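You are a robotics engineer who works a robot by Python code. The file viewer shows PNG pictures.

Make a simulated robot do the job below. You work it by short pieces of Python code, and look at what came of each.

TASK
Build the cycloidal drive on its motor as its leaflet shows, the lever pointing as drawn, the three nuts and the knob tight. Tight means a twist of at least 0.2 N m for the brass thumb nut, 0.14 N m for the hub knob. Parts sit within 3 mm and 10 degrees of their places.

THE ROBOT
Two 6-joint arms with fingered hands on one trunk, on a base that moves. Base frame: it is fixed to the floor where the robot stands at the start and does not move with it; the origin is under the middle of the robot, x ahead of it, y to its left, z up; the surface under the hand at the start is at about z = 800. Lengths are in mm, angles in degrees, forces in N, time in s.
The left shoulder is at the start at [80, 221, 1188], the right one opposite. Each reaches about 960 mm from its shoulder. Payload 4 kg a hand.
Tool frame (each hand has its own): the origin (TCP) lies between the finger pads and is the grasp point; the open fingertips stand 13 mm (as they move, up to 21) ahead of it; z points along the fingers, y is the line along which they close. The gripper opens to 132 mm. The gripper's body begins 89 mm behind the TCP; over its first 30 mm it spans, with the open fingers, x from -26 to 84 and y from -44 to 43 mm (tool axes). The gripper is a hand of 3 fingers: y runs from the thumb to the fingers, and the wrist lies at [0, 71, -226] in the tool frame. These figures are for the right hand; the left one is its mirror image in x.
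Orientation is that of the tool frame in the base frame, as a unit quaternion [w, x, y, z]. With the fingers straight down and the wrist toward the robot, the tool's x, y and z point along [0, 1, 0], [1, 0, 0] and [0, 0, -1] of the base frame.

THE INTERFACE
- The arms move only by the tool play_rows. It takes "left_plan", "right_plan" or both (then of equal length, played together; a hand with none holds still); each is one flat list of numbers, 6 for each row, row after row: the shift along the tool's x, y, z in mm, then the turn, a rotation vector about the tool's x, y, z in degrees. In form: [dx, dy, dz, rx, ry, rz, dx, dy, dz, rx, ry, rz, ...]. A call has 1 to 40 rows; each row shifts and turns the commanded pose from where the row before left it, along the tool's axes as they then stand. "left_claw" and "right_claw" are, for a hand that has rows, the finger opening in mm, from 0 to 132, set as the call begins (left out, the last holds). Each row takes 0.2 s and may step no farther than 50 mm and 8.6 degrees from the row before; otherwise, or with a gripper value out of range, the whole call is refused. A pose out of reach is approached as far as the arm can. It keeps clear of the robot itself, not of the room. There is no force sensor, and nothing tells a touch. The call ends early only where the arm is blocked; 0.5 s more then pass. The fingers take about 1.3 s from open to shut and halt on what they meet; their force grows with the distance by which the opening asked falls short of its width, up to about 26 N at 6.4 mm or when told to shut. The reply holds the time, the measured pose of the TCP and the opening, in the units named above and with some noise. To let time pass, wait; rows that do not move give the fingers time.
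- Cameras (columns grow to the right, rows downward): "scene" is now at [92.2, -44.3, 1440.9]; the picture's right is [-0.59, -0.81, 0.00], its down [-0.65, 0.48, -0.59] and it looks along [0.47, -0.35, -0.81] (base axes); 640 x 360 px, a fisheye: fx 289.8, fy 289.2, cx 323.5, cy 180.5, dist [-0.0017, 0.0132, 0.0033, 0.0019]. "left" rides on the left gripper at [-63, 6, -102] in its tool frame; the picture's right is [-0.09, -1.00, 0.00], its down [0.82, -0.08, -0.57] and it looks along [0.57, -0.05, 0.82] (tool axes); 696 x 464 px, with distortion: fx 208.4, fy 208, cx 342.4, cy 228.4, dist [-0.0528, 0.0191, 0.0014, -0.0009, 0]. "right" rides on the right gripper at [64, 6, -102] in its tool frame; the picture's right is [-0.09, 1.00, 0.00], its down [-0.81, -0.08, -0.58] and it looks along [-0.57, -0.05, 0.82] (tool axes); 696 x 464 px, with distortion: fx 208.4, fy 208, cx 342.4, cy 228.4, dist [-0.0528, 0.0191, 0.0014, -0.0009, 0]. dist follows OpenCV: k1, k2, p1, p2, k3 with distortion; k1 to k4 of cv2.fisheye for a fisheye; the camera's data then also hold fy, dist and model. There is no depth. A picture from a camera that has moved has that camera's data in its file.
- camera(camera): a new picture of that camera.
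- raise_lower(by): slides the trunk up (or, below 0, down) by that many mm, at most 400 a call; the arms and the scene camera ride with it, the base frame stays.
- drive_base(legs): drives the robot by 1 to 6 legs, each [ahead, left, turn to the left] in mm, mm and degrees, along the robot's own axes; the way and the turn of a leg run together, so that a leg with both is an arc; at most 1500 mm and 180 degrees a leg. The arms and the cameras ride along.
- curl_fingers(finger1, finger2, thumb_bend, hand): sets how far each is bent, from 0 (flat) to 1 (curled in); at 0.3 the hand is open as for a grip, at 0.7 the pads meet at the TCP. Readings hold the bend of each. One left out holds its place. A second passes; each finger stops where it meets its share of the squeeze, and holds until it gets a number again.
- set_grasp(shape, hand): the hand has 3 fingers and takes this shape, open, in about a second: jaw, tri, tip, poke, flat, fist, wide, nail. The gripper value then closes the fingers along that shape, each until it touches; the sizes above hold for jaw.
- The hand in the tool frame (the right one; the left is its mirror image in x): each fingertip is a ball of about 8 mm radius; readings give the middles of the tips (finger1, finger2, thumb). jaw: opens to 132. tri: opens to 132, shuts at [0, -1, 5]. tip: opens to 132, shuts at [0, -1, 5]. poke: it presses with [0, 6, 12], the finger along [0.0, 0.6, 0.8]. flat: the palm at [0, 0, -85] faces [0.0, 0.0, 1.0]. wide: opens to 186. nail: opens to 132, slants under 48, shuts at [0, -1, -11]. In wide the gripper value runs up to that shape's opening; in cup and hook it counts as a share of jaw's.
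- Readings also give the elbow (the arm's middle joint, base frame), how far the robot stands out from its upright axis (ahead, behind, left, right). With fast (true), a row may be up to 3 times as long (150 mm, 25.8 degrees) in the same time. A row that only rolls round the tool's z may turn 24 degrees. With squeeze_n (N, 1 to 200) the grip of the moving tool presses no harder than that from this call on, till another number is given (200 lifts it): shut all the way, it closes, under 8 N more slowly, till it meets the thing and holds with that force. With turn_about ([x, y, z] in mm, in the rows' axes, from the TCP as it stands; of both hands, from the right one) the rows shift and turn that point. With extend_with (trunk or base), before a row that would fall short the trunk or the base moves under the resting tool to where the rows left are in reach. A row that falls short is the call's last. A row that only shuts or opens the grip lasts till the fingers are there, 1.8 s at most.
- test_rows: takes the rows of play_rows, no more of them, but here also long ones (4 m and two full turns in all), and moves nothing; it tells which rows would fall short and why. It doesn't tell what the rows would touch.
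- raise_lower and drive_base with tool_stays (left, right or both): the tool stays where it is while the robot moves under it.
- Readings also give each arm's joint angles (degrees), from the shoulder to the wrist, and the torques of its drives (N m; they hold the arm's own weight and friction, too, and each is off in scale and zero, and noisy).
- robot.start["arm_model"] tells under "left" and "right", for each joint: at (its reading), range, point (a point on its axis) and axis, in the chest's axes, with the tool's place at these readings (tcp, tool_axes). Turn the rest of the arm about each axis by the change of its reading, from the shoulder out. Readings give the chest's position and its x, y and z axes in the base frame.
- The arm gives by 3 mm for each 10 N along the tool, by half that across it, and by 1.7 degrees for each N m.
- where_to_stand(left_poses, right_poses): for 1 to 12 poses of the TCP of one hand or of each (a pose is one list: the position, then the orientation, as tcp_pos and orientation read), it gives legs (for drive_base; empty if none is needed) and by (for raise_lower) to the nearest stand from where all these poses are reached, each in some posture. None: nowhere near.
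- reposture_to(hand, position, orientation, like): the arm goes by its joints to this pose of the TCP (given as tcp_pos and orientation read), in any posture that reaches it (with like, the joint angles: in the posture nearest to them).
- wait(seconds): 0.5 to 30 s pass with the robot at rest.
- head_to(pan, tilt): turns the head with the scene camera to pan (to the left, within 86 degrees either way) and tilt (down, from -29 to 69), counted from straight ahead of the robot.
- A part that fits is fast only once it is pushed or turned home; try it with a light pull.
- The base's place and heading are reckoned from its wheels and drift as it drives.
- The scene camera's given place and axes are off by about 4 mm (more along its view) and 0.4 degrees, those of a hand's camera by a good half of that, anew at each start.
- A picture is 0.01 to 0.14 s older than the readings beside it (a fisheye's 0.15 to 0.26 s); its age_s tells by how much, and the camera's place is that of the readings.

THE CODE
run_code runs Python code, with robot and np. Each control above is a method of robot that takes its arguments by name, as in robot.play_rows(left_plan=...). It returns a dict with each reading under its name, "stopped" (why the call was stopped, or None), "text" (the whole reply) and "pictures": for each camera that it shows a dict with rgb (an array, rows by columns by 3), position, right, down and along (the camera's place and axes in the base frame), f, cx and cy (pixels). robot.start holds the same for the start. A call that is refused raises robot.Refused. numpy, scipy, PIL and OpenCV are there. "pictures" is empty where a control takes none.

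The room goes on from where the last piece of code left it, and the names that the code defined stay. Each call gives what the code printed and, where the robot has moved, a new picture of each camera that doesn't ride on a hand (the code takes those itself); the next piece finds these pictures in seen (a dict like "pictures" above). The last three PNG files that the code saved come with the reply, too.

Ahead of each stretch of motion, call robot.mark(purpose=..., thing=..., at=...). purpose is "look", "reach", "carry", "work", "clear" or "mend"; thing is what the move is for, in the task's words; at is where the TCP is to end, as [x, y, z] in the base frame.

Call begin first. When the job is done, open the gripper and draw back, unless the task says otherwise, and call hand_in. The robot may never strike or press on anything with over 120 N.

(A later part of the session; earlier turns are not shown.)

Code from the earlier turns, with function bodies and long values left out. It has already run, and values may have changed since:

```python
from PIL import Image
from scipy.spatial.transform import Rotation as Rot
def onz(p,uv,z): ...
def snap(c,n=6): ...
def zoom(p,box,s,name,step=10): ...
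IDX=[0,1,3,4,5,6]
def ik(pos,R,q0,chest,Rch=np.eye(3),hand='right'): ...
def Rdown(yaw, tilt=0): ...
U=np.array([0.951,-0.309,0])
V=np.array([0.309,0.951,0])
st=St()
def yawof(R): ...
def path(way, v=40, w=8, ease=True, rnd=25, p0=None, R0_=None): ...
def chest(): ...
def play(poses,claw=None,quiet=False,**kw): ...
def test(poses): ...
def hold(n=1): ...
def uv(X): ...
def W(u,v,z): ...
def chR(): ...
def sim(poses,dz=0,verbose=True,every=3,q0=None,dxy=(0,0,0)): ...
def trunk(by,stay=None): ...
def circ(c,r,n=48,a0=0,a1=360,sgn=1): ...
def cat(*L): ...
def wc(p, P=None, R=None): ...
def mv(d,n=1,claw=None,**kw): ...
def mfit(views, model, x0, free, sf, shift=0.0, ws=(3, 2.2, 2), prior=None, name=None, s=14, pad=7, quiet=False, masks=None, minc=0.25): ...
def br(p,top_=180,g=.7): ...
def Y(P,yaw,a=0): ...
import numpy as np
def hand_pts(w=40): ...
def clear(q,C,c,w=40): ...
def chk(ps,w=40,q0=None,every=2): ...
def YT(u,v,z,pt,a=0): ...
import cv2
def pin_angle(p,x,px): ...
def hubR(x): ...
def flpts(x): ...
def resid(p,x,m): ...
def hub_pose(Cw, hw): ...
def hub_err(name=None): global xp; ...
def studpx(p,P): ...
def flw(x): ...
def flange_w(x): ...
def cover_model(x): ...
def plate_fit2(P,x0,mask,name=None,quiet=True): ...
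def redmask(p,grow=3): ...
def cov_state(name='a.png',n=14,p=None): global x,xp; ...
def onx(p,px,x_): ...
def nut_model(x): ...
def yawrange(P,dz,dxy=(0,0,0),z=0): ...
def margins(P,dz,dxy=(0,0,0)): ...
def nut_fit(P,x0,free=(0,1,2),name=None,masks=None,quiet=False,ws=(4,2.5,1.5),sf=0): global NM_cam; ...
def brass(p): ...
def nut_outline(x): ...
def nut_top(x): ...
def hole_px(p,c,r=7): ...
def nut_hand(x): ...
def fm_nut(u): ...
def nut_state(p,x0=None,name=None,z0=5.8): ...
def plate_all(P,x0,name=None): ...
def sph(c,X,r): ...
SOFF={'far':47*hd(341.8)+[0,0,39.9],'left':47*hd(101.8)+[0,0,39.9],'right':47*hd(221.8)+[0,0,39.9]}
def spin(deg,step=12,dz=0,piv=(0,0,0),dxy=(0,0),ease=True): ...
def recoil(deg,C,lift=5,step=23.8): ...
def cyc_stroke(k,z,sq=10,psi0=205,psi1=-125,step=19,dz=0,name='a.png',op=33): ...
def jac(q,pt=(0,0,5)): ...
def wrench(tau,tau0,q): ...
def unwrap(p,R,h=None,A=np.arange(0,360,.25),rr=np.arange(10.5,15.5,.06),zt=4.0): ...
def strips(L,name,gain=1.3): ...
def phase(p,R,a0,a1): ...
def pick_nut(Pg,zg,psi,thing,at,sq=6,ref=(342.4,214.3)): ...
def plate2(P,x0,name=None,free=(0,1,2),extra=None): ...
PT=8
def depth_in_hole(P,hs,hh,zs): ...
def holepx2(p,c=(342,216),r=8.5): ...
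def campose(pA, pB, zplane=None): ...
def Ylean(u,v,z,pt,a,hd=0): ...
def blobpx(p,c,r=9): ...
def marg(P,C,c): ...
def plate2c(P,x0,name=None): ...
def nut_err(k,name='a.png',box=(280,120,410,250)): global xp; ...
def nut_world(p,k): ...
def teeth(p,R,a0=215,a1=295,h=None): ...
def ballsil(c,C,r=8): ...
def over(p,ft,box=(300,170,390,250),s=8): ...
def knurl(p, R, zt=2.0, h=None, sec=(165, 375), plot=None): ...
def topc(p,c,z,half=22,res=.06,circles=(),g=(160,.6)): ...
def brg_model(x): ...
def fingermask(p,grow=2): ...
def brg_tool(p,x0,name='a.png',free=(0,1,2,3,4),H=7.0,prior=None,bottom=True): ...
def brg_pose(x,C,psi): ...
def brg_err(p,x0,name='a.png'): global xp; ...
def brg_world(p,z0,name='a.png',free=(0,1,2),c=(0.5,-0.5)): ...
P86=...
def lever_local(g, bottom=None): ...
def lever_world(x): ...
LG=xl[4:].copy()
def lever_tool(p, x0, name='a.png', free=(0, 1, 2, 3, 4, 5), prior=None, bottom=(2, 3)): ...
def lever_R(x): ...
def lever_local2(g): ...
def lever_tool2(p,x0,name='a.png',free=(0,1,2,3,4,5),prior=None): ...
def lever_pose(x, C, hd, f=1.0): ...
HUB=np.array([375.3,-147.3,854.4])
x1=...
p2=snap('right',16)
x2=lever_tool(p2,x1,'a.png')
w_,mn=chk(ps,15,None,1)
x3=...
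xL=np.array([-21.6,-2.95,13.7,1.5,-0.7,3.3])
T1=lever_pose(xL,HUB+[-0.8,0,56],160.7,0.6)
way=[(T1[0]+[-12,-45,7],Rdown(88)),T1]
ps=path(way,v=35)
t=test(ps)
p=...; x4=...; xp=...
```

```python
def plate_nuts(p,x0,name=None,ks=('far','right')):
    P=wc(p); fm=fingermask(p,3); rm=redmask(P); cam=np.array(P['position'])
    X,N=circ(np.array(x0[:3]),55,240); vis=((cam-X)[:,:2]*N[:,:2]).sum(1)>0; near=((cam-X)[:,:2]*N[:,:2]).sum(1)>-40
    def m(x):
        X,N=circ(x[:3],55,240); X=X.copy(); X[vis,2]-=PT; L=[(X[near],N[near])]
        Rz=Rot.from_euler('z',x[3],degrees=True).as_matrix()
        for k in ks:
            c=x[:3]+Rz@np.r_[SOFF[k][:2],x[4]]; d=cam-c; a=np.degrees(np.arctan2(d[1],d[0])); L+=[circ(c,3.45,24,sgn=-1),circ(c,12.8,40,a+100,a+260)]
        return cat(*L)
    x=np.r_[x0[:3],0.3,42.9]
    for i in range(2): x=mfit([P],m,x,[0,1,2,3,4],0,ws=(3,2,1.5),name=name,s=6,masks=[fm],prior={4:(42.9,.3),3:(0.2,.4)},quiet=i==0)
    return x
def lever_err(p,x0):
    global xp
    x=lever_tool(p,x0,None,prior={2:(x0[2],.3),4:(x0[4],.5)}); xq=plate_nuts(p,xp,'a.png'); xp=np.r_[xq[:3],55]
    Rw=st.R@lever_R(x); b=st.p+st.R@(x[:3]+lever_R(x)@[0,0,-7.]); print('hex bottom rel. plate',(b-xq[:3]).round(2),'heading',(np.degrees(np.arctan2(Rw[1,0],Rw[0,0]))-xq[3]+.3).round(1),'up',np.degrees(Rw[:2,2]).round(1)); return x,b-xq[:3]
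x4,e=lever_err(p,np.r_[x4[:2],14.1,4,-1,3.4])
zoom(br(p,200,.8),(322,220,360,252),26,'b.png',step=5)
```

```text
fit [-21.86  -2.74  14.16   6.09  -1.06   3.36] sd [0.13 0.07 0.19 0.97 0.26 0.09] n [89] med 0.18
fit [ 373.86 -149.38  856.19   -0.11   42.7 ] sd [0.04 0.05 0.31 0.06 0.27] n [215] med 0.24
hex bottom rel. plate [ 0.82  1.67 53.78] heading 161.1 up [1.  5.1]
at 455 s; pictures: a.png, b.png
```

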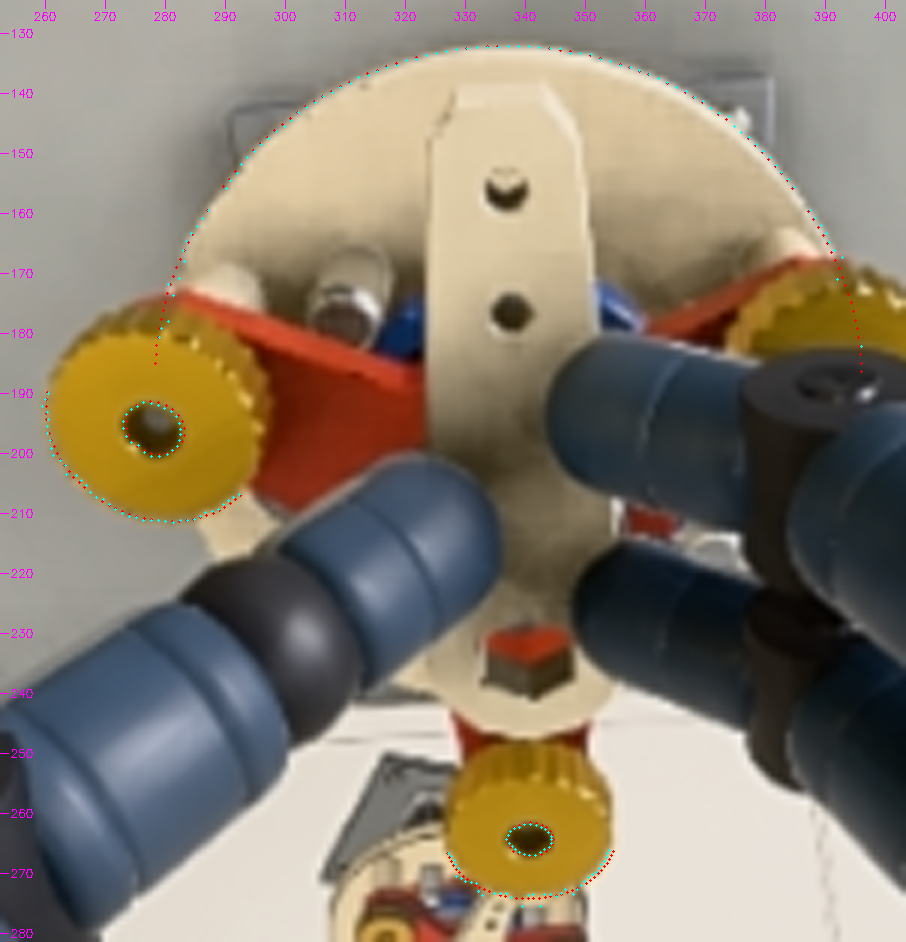

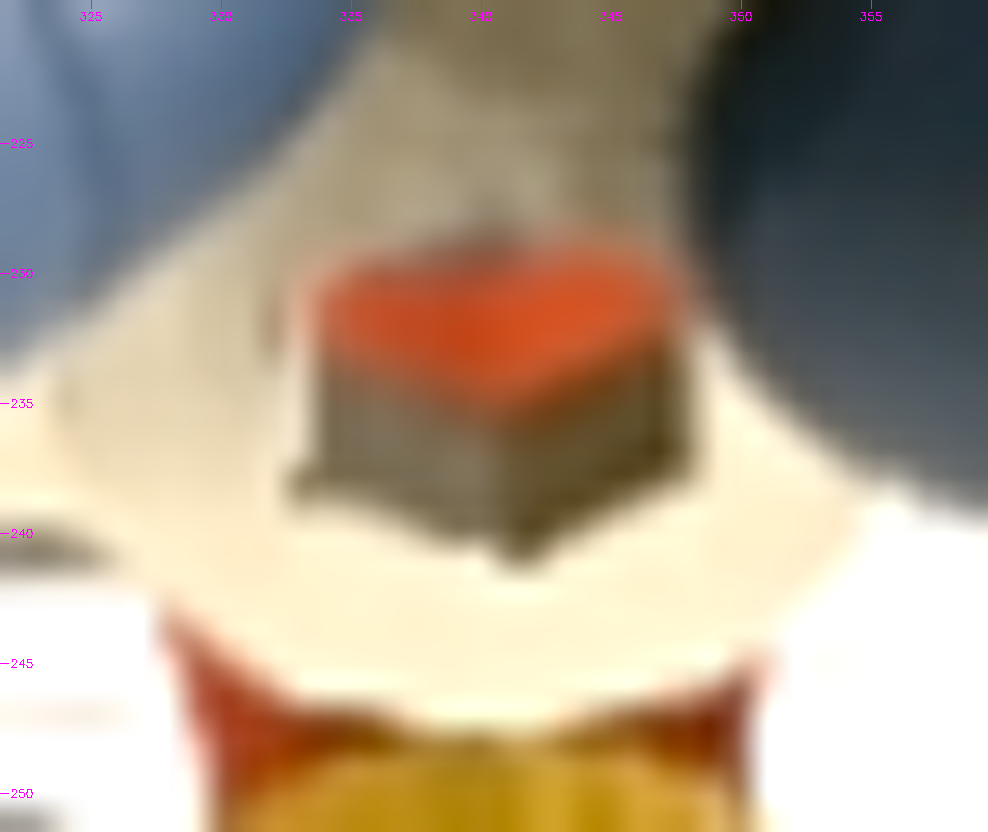

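```python
xL=np.array([-21.85,-2.8,14.1,3.0,-0.8,3.36]); HUBc=xp[:3]+[-0.1,0.2,0]
T2=lever_pose(xL,HUBc+[0,0,53.3],160.5); T3=lever_pose(xL,HUBc+[0,0,46.0],160.5)
play([T2,((T2[0]+T3[0])/2,T3[1]),T3]); p=snap('right',20); print(st.r['right_fingertips']); x5,e=lever_err(p,xL)
zoom(br(p,200,.8),(322,220,360,252),26,'b.png',step=5)
```

```text
t 456.1 stop None tcp [ 353.  -145.1  923.2] d [-0.5 -3.9 -0.5] drot [-0.44  0.13 -0.07] yaw 73.8 w 10.6 q [-57.8, 25.0, 0.0, 56.2, -20.8, -112.5, -36.5] tau [1.02, 15.84, 0.36, 5.55, -0.29, -0.56, -0.04] chest [-38.1, -191.7, 1564.2]
[[12.0, 11.6, 3.8], [-11.8, 10.8, 4.7], [-0.6, -11.1, 3.0]]
fit [-21.92  -2.85  14.18   1.46  -1.18   3.45] sd [0.14 0.07 0.2  0.88 0.28 0.09] n [91] med 0.2
fit [ 373.64 -149.44  857.09   -0.3    41.18] sd [0.05 0.04 0.36 0.07 0.33] n [215] med 0.3
hex bottom rel. plate [ 0.28  0.36 45.01] heading 161.0 up [-0.8 -1.4]
at 456 s; pictures: scene, a.png, b.png
```

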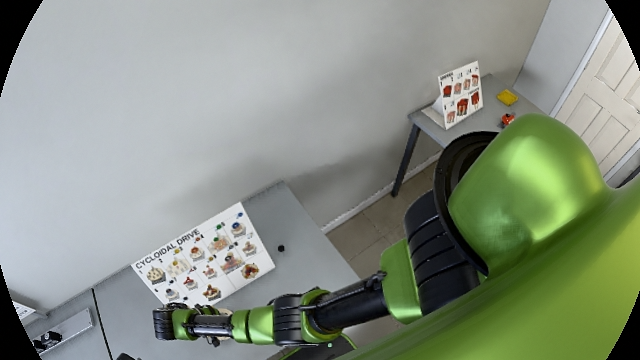

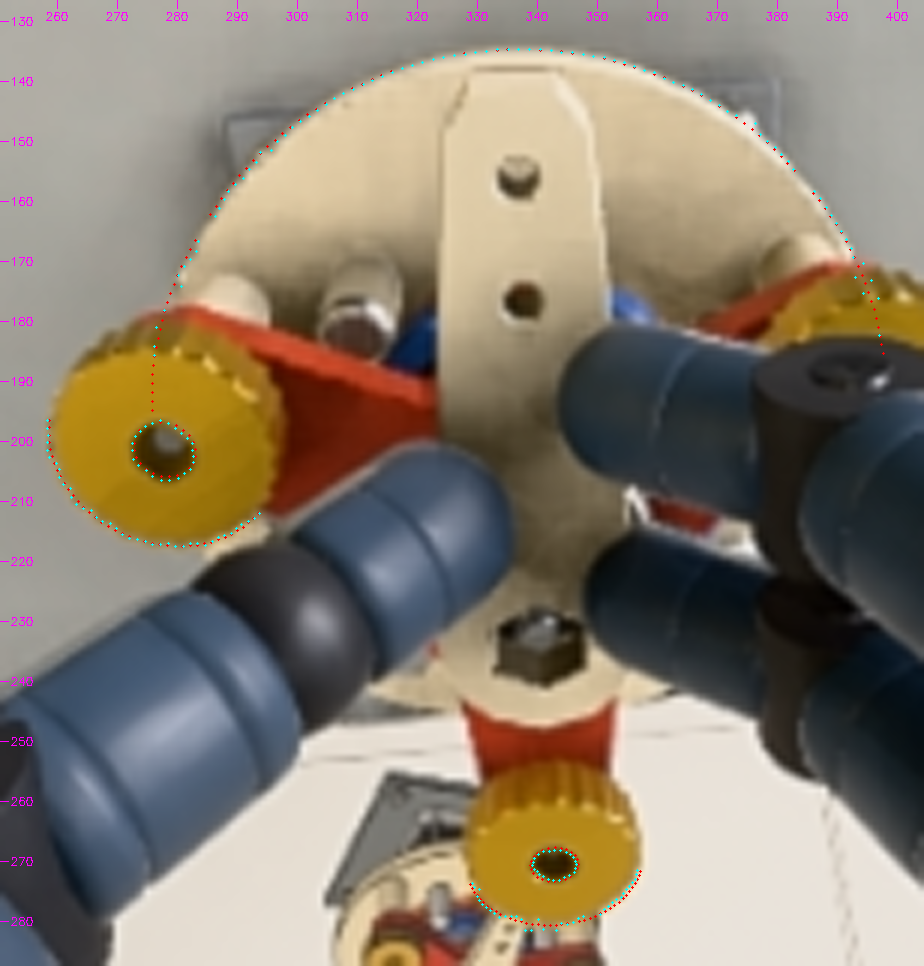

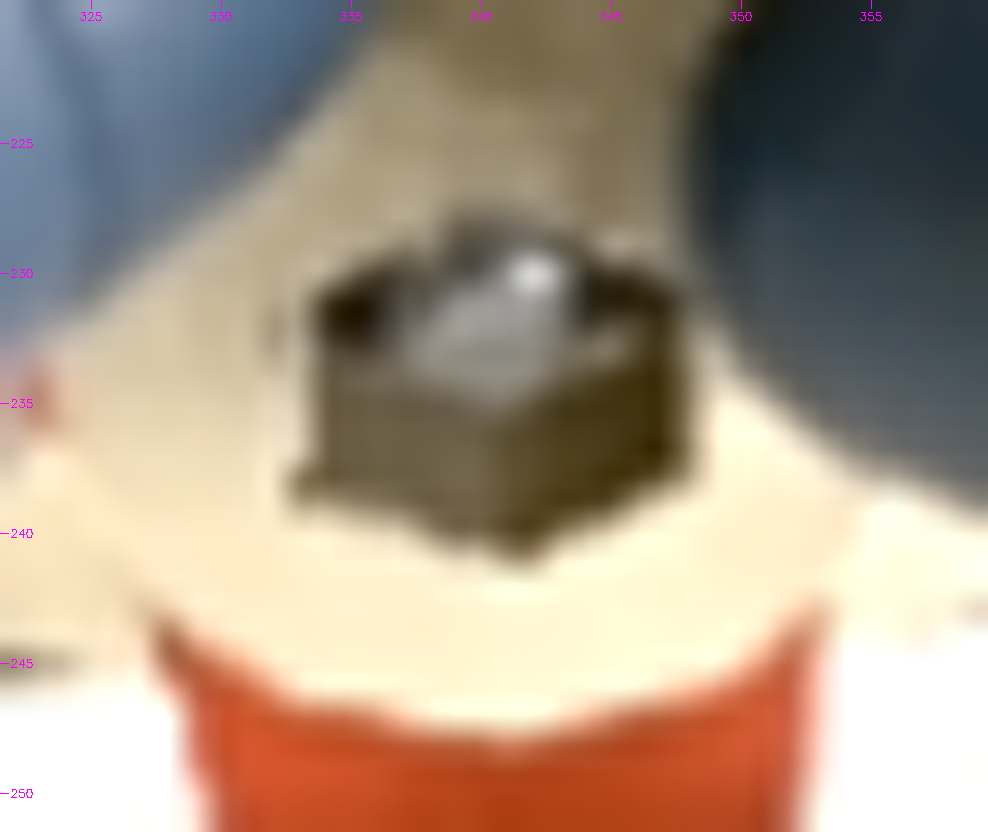

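```python
mv([-0.15,-0.15,-4.6],3); p=snap('right',16); print(st.r['right_fingertips']); x6,e=lever_err(p,x5); ims=[zoom(br(p,200,.8),(322,220,360,256),18,None,step=5)]
xf=lever_tool(p,x5,None)
if abs(xf[4]-x5[4])<1.3 and abs(xf[3]-x5[3])<4:
    mv([0,0,-3.5],2); p=snap('right',16); print(st.r['right_fingertips']); x6,e=lever_err(p,x5); xf=lever_tool(p,x5,None); ims.append(zoom(br(p,200,.8),(322,220,360,256),18,None,step=5))
Image.fromarray(np.hstack(ims)).save('b.png')
```

```text
t 457.1 stop None tcp [ 352.3 -145.7  919. ] d [-1.1 -4.4 -0.1] drot [-0.44  0.13 -0.07] yaw 73.8 w 10.6 q [-57.8, 25.1, 0.0, 55.3, -20.7, -111.9, -36.1] tau [1.18, 16.25, 0.43, 5.2, -0.23, -0.38, -0.05] chest [-38.0, -191.5, 1564.2]
[[12.0, 11.6, 3.8], [-11.8, 10.8, 4.7], [-0.6, -11.1, 3.0]]
fit [-21.94  -2.87  14.15  -0.31  -1.33   3.47] sd [0.13 0.06 0.19 0.85 0.27 0.08] n [93] med 0.17
fit [ 374.29 -149.55  854.52   -0.39   42.93] sd [0.04 0.04 0.26 0.06 0.22] n [214] med 0.23
hex bottom rel. plate [-0.42  0.49 43.03] heading 161.0 up [-1.5 -3. ]
fit [-21.95  -2.87  14.15  -0.38  -1.39   3.46] sd [0.18 0.06 0.27 0.86 0.37 0.08] n [93] med 0.17
t 458.3 stop None tcp [ 352.4 -144.6  914.5] d [-1.  -3.3 -1.1] drot [-0.44  0.13 -0.07] yaw 73.8 w 1.4 q [-57.8, 25.3, 0.0, 54.4, -20.6, -111.1, -35.8] tau [0.43, 16.57, 0.55, 5.47, -0.13, -0.46, 0.01] chest [-38.1, -191.7, 1564.2]
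[[12.5, 6.2, 4.8], [-12.1, 6.7, 3.6], [-0.1, -7.4, 3.1]]
fit [-21.49  -3.86  14.26  -4.37  -0.77   4.11] sd [0.24 0.14 0.28 1.33 0.55 0.2 ] n [44] med 0.26
fit [ 374.28 -148.81  855.61   -0.43   42.14] sd [0.05 0.04 0.31 0.06 0.29] n [211] med 0.26
hex bottom rel. plate [-1.04 -0.57 38.33] heading 160.4 up [-2.2 -7. ]
fit [-22.86  -3.72  15.82  -1.74  -0.89   3.09] sd [0.42 0.17 0.6  1.56 0.75 0.28] n [45] med 0.27
at 458 s; pictures: scene, a.png, b.png
```

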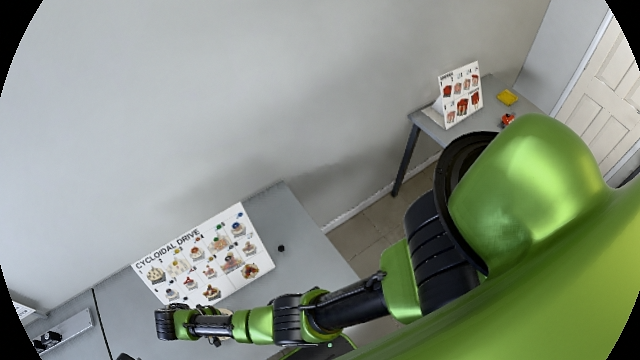

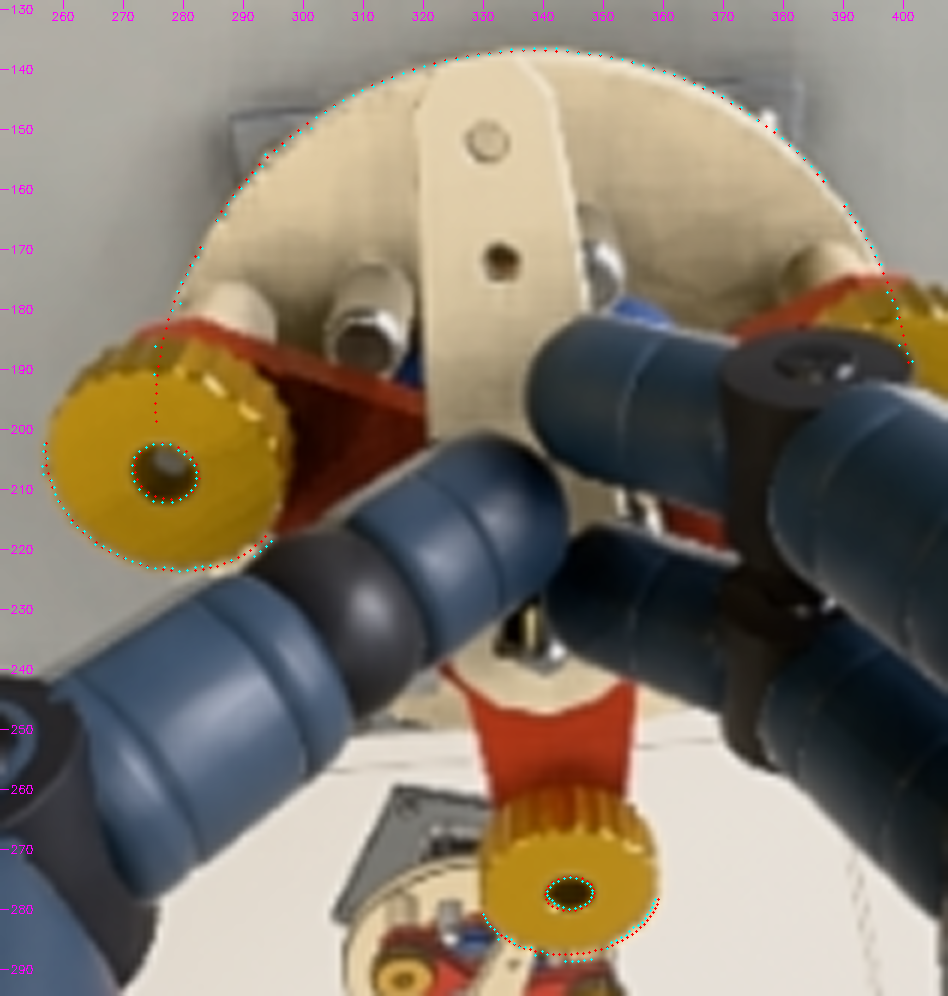

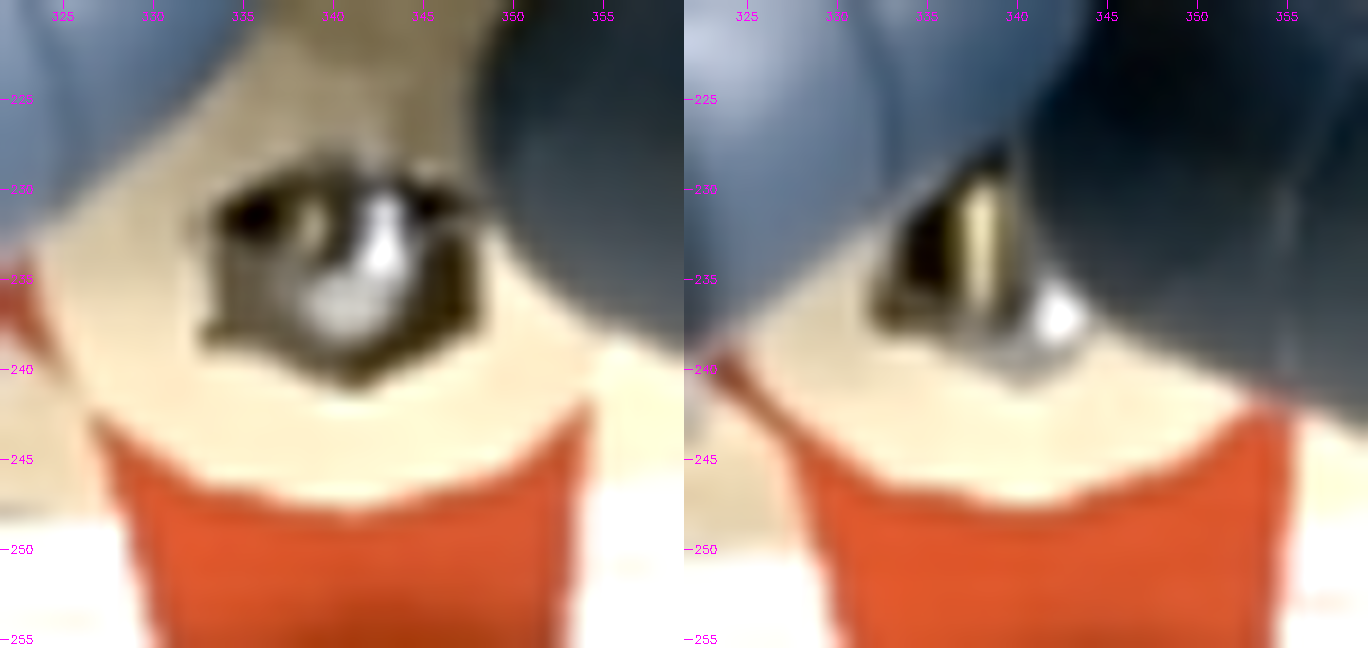

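```python
p=snap('right',30); P=wc(p); R88=p; P88=P
def lever_wfit(p,x0,name='a.png',free=(0,1,2,3,4,5),prior=None,PLt=None):
    # x: hex top centre rel. to the plate, roll, pitch (narrow end down +), heading
    P=wc(p); PLt=xp[:3] if PLt is None else PLt
    def m(x):
        X,N=lever_local(LG); R=Rot.from_euler('ZYX',[x[5],x[4],x[3]],degrees=True).as_matrix(); return X@R.T+x[:3]+PLt,N@R.T
    x=np.array(x0,float)
    for i in range(2): x=mfit([P],m,x,list(free),0,ws=(3,2,1.5) if i==0 else (2,1.5),name=name,s=10,masks=[fingermask(p)],prior=prior,quiet=i==0)
    return x
xq=plate_nuts(p,xp); xp=np.r_[xq[:3],55]
for z in (38,40,42,44):
    a=onz(P,np.array([330.8,152.2]),xp[2]+z)-xp[:3]; b=onz(P,np.array([333.1,171.7]),xp[2]+z)-xp[:3]; print(z,a[:2].round(1),np.linalg.norm(a[:2]).round(1),np.linalg.norm(b[:2]).round(1),np.degrees(np.arctan2(a[1],a[0])).round(1),np.degrees(np.arctan2(b[1],b[0])).round(1))
xw=lever_wfit(p,[-0.8,0,46,0,8,165])
zoom(br(p,220,.9),(305,130,375,260),9,'b.png')
```

```text
fit [ 374.27 -148.81  855.67   -0.43   42.08] sd [0.04 0.04 0.31 0.06 0.28] n [210] med 0.27
38 [-53.1  14.5] 55.1 43.2 164.7 165.0
40 [-53.6  14.7] 55.6 43.9 164.7 164.9
42 [-54.   14.9] 56.1 44.6 164.6 164.9
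44 [-54.5  15.1] 56.5 45.2 164.6 164.8
fit [ -1.56  -1.15  44.31  -4.99   9.26 163.02] sd [0.15 0.17 0.26 2.09 0.57 0.24] n [73] med 0.17
at 458 s; pictures: a.png, b.png
```

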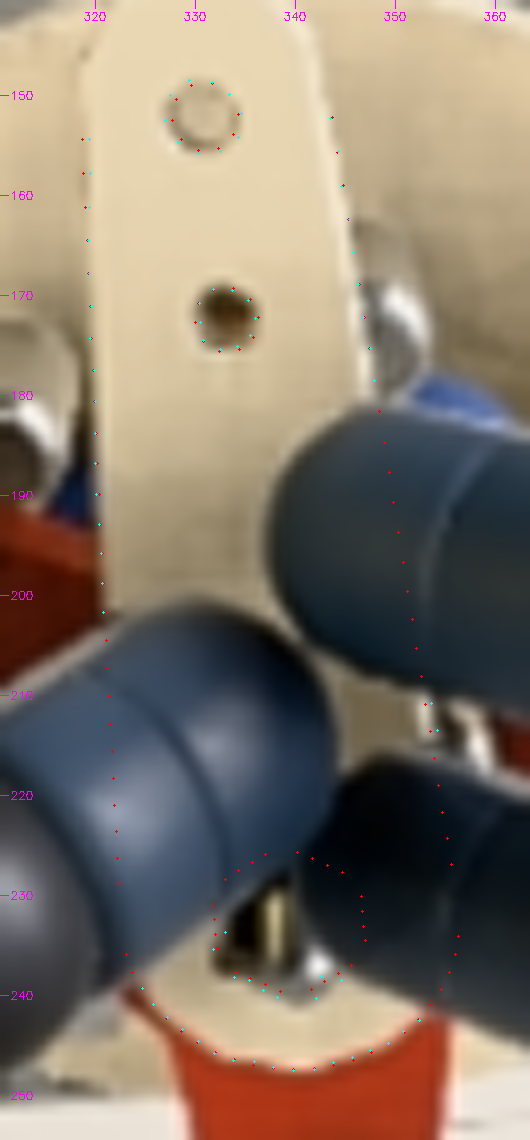

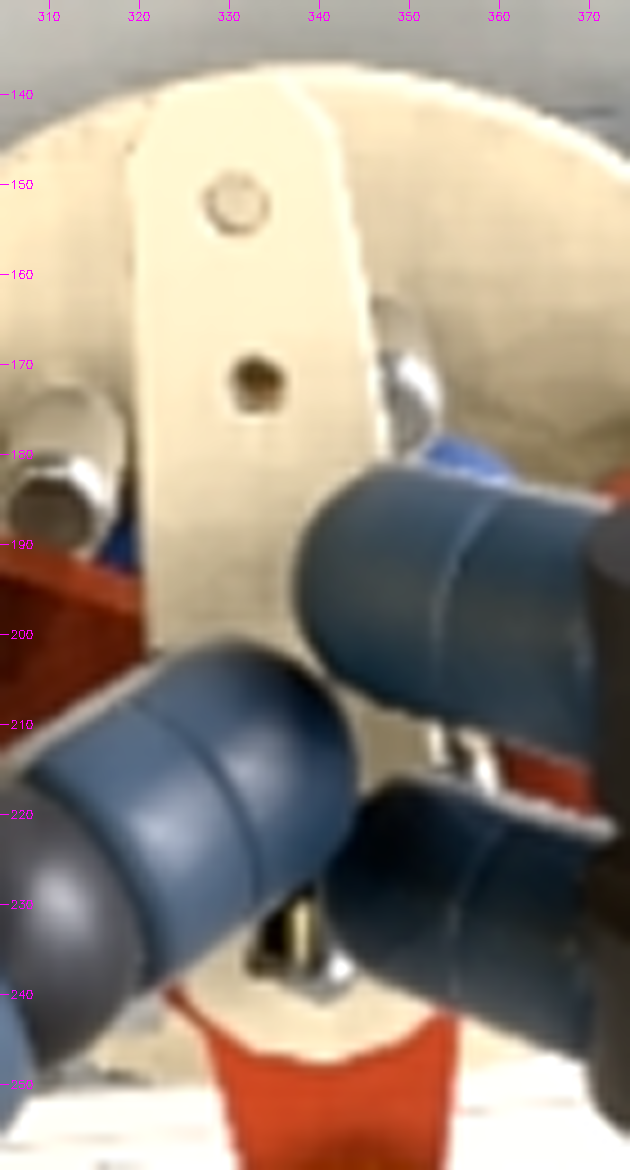

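```python
hubc=xp[:3]+[-0.3,-0.3,0]; Rp=Rdown(72)
Tp=np.r_[hubc[:2]-(Rp@[-0.7,8.0,0])[:2],xp[2]+42+15.9]; print(Tp,st.p)
robot.mark(purpose='work',thing='lever',at=[float(Tp[0]),float(Tp[1]),float(Tp[2]-2.5)])
ps=path([(st.p+[0,0,11.5],st.R),(np.r_[Tp[:2],st.p[2]+11.5],Rp),(Tp+[0,0,7],Rp)],v=9,rnd=3); t=test(ps); print(t[:80])
if 'every row' in t:
    play(ps,claw=4,squeeze_n=5); print(st.r['right_fingertips']); tau0=st.r['right_joint torques']
    pa=snap('right',16); xq=plate_nuts(pa,xp); print('hub in tool',(st.R.T@(xq[:3]+[-.3,-.3,51.5]-st.p)).round(2))
    zoom(br(pa,220,.9),(295,110,400,250),8,'a.png')
```

```text
[ 370.83 -156.51  913.57] [ 353.36 -141.34  915.59]
every row is in reach
right fingertips at the last pose, as now bent (base frame
t 459.9 stop None tcp [ 369.5 -161.1  922.4] d [-1.3 -4.6  1.8] drot [-0.1   0.13  0.05] yaw 72.1 w 3.3 q [-56.0, 27.6, 0.0, 51.2, -22.6, -112.1, -35.8] tau [0.87, 16.62, 0.47, 5.03, -0.28, -0.43, 0.03] chest [-38.0, -191.6, 1564.2]
[[11.4, 9.2, 4.9], [-12.1, 9.7, 4.6], [-0.5, -11.3, 4.0]]
fit [ 375.15 -148.73  854.53   -0.26   42.24] sd [0.03 0.03 0.38 0.06 0.38] n [187] med 0.21
hub in tool [-1.51  8.35 14.54]
at 460 s; pictures: scene, a.png
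```

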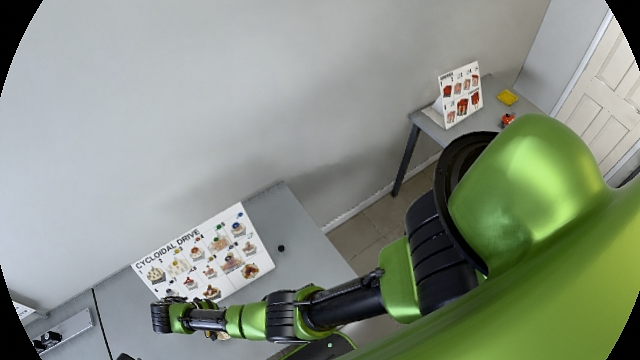

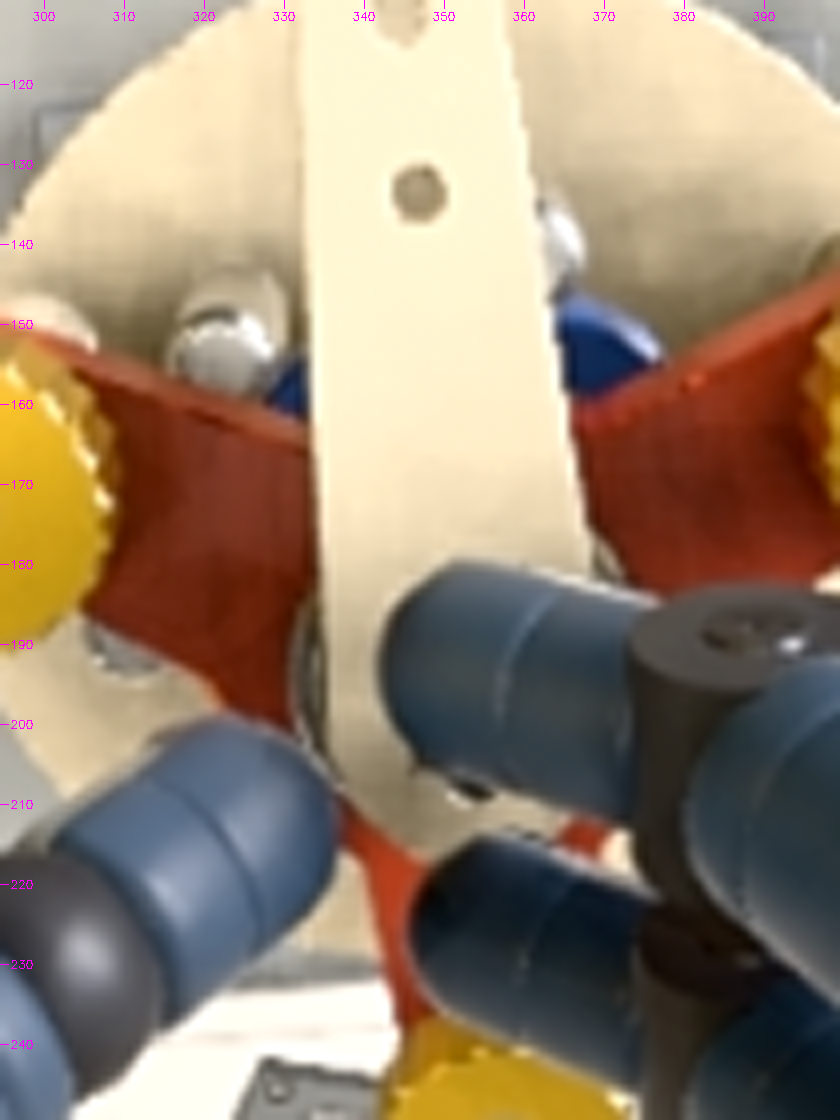

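```python
play(path([(st.p+st.R@[-0.7,-0.5,2],st.R),(st.p+st.R@[-0.7,-0.5,10.6],st.R)],v=3.5,rnd=1)); print(st.r['right_fingertips'],wrench(st.r['right_joint torques'],tau0,st.q))
p=snap('right',16); xq=plate_nuts(p,xq); print('hub in tool',(st.R.T@(xq[:3]+[-.3,-.3,42]-st.p)).round(2))
xw=lever_wfit(p,[-0.5,-0.5,42,0,1,163],None,PLt=xq[:3],prior={3:(0,1.5),0:(-.3,.6),1:(-.3,.6)})
Image.fromarray(np.hstack([zoom(br(q,220,.9),(295,90,400,250),6,None) for q in (pa,p)])).save('a.png')
```

```text
t 461.4 stop None tcp [ 370.9 -160.2  911.9] d [-0.4 -3.   1.9] drot [ 0.1  -0.13  0.05] yaw 72.1 w 3.4 q [-55.9, 28.6, 0.0, 48.1, -22.3, -110.0, -35.1] tau [1.06, 14.21, 0.51, 4.35, -0.36, -0.19, 0.1] chest [-38.6, -191.8, 1565.4]
[[11.2, 9.5, 5.0], [-12.0, 9.3, 5.3], [-0.5, -11.3, 4.0]] [-3.46 -3.35 -1.12  0.79 -1.    0.23]
fit [ 373.97 -150.48  851.94   -0.28   42.61] sd [0.03 0.03 0.29 0.06 0.29] n [191] med 0.24
hub in tool [-0.23  6.82 16.03]
fit [  0.02  -0.9   41.76   0.68   0.34 163.48] sd [0.07 0.08 0.23 1.4  0.49 0.11] n [79] med 0.21
at 461 s; pictures: scene, a.png
```

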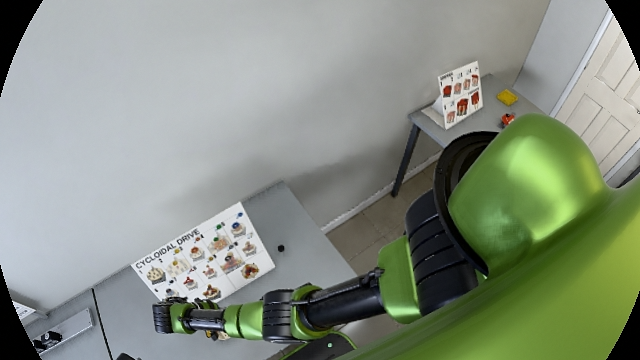

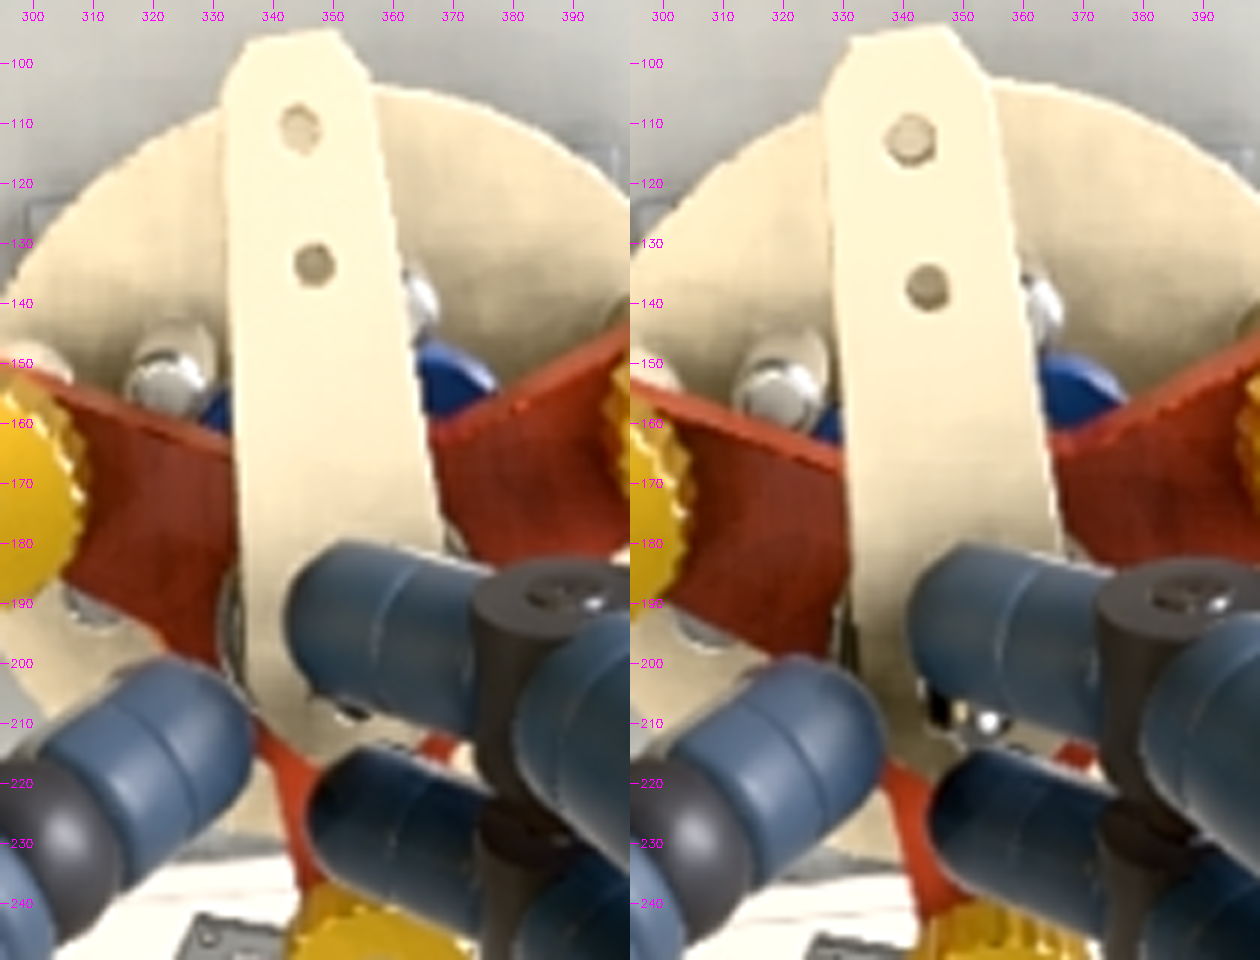

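```python
robot.mark(purpose='clear',thing='lever',at=[float(st.p[0]),float(st.p[1]),928.0])
play(path([(st.p+[0,0,8],st.R),(st.p+[-2,-6,18],Rdown(82))],v=8,rnd=3),claw=36,squeeze_n=6)
p=snap('right',20); xq=plate_nuts(p,np.r_[xq[:2],854.5]); xw=lever_wfit(p,[-0.5,-0.5,42.5,0,3,163],'b.png',PLt=xq[:3])
zoom(br(p,220,.9),(280,80,420,260),6,'a.png')
KN=np.array([412.0,-504,0]); st.C,st.c=chR(),chest()
for psi in (100,115,130,140,150,160,-20,-60,-100):
    q,e=ik(KN+[0,0,814],Rdown(psi),[-10,20,0,50,-30*np.sign(psi-0),-60,-(psi+10)],st.c,st.C); print(psi,q[IDX].round(),round(e,1),list(map(int,clear(q,st.C,st.c,38).values())))
```

```text
t 462.8 stop None tcp [ 368.4 -167.4  926.6] d [-0.9 -4.2 -1.4] drot [-0.35 -0.09 -0.15] yaw 81.9 w 35.0 q [-56.6, 24.5, 0.0, 57.2, -28.1, -111.0, -46.0] tau [0.8, 16.54, 0.41, 5.01, -0.3, -0.47, -0.02] chest [-37.6, -192.8, 1565.0]
fit [ 374.62 -148.87  856.24   -0.16   41.23] sd [0.03 0.04 0.35 0.05 0.36] n [192] med 0.22
fit [ -0.84   0.41  42.88  -3.58   9.14 163.75] sd [0.07 0.06 0.17 1.5  0.71 0.15] n [109] med 0.2
100 [-17.  15.  52. -44. -65. -82.] 0.0 [-6, 55, 234]
115 [-16.  11.  56. -44. -56. -95.] 0.0 [-7, 68, 233]
130 [ -14.    8.   60.  -40.  -46. -111.] 0.0 [0, 79, 226]
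140 [ -13.    7.   62.  -35.  -40. -123.] 0.0 [0, 84, 223]
150 [ -11.    6.   63.  -27.  -35. -139.] 0.0 [0, 89, 222]
160 [ -10.    5.   64.  -15.  -31. -158.] 0.0 [0, 93, 222]
-20 [ -6.  38.  12.   6. -88.   7.] 12.0 [0, 7, 177]
-60 [ -1.  38.  12.  27. -81.  32.] 1.6 [0, 45, 182]
-100 [  1.  20.  43.  41. -75.  66.] 0.0 [-4, 81, 195]
at 463 s; pictures: scene, b.png, a.png
```

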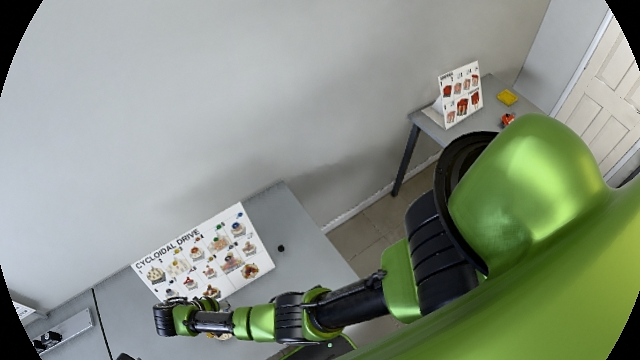

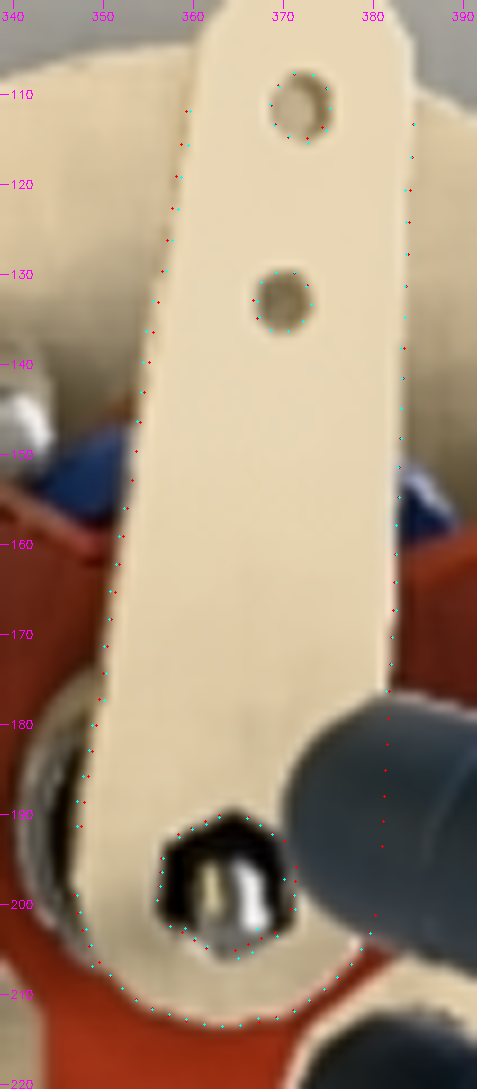

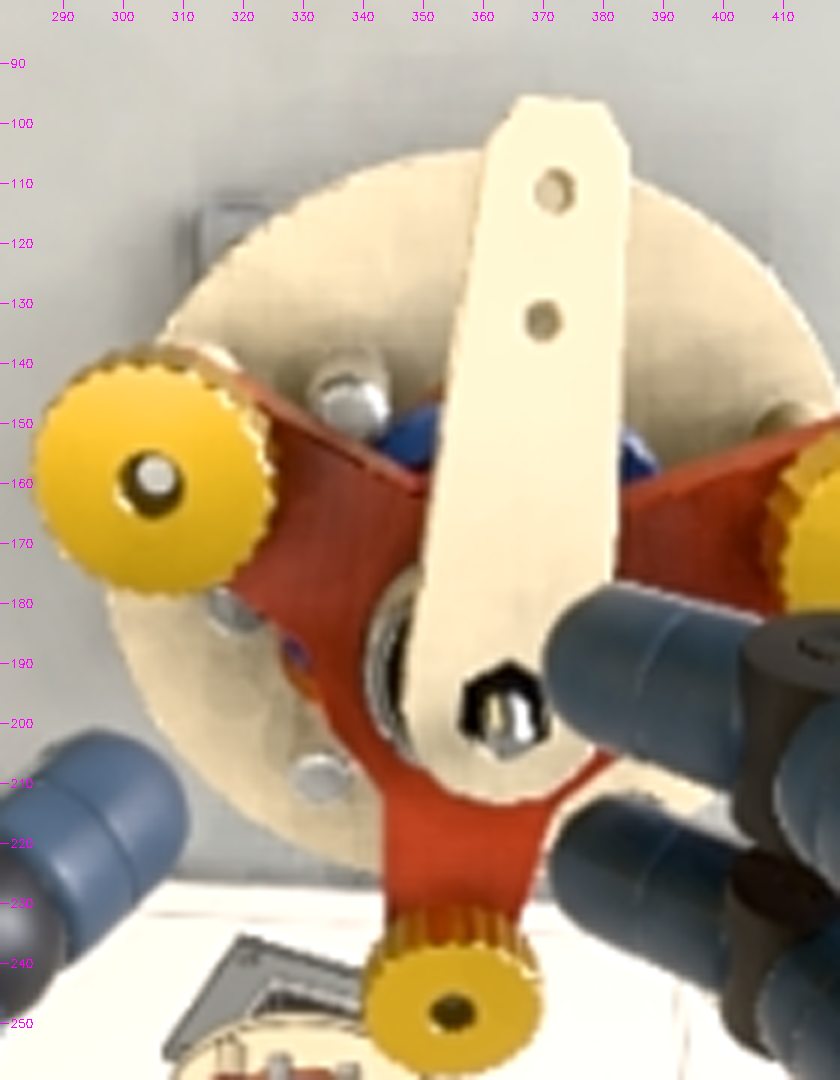

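```python
for px,z in (((569.5,104.2),801.5),((436,182.5),801.5)): print('leaflet corner/base',uv(onz(P86,np.array(px,float),z)))
print('knob',uv(KN))
_hp=hand_pts
def hand_pts(w=40):
    P=[tuple(r) for r in _hp(w) if not (r[2]==-125 and r[3]==48)]
    P+=[(x,y,z,4) for x in(-24,24) for y in(-40,-20,0,20,40) for z in(-90,-105,-120,-138)]
    return np.array(P,float)
def T2B(X): X=np.atleast_2d(X)-[1.5,6.0,0]; return np.c_[X@U,X@V,X[:,2]]
way=[Y(W(420,-130,928),100),Y(W(460,-300,900),135),Y(W(520,-368,865),146),(KN+[0,-2,840],Rdown(148))]
ps=path(way,v=45); w_,mn=chk(ps,36,None,1); t=test(ps); print(t[:60])
q,e=ik(KN+[0,0,814],Rdown(148),[-10,6,0,63,-27,-35,-139],st.c,st.C); print(clear(q,st.C,st.c,36))
```

```text
leaflet corner/base [ 498. -296.  802.]
leaflet corner/base [ 670. -295.  802.]
knob [ 548. -352.    0.]
0 [406. -60. 928.] 104 [ -56.   22.   61.  -30. -110.  -51.] e 0.0 j 5 [120, 222, 385]
1 [413. -98. 928.] 112 [ -53.   16.   71.  -35. -107.  -62.] e 0.0 j 11 [110, 223, 375]
2 [ 422. -137.  926.] 119 [ -50.   10.   78.  -38. -102.  -72.] e 0.0 j 10 [100, 222, 363]
3 [ 430. -174.  921.] 127 [-46.   5.  83. -39. -95. -82.] e 0.0 j 9 [87, 219, 352]
4 [ 439. -212.  915.] 135 [-41.   1.  87. -40. -86. -91.] e 0.0 j 9 [74, 214, 340]
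5 [ 448. -249.  908.] 143 [ -35.   -3.   91.  -39.  -77. -101.] e 0.0 j 10 [62, 209, 327]
6 [ 457. -287.  902.] 150 [ -29.   -6.   93.  -36.  -67. -112.] e 0.0 j 11 [50, 202, 315]
7 [ 478. -320.  890.] 156 [ -21.   -6.   90.  -33.  -58. -123.] e 0.0 j 11 [32, 181, 293]
8 [ 504. -350.  874.] 161 [ -14.   -4.   85.  -28.  -50. -134.] e 0.0 j 11 [41, 153, 265]
9 [ 533. -362.  854.] 165 [ -11.    1.   77.  -25.  -43. -141.] e 0.0 j 9 [24, 123, 236]
10 [ 548. -354.  840.] 166 [ -11.    4.   70.  -26.  -40. -140.] e 0.0 j 6 [14, 102, 221]
min {'hand': np.float64(14.0), 'arm': np.float64(102.0), 'wall': np.float64(221.0)} worst 0.0
every row is in reach
right fingertips at the last pose, as 
{'hand': np.float64(19.0), 'arm': np.float64(89.0), 'wall': np.float64(221.0)}
at 463 s; pictures: scene
```

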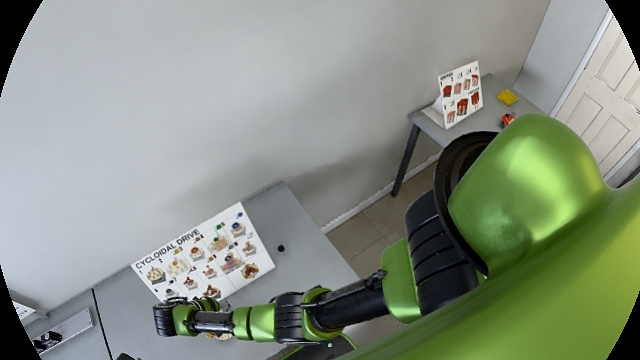

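```python
way=[Y(W(420,-130,928),100),Y(W(452,-300,900),135),Y(W(515,-372,865),146),(KN+[-1,-4,838],Rdown(148))]
ps=path(way,v=45); w_,mn=chk(ps,36,None,0); t=test(ps); print(t[:60])
if 'every row' in t:
    robot.mark(purpose='reach',thing='hub knob',at=[412.0,-504.0,814.0])
    play(ps,claw=38); p=snap('right',24); P=wc(p); R89=p; P89=P
    Image.fromarray(cv2.resize(br(p,220,.8)['rgb'],None,fx=2,fy=2,interpolation=cv2.INTER_CUBIC)).save('b.png')
    zoom(br(p,110,.6),(310,160,385,230),14,'a.png',step=5)
```

```text
min {'hand': np.float64(17.0), 'arm': np.float64(102.0), 'wall': np.float64(221.0)} worst 0.0
every row is in reach
right fingertips at the last pose, as 
t 465.7 stop None tcp [ 407.8 -514.3  840.2] d [-3.2 -6.3  2.2] drot [-0.26 -0.01 -0.36] yaw 147.6 w 36.8 q [-10.4, 3.5, 0.0, 70.8, -25.6, -39.8, -140.2] tau [0.54, 10.1, 0.59, 5.56, -0.3, 0.36, 0.01] chest [-39.0, -193.1, 1564.5]
at 466 s; pictures: scene, b.png, a.png
```

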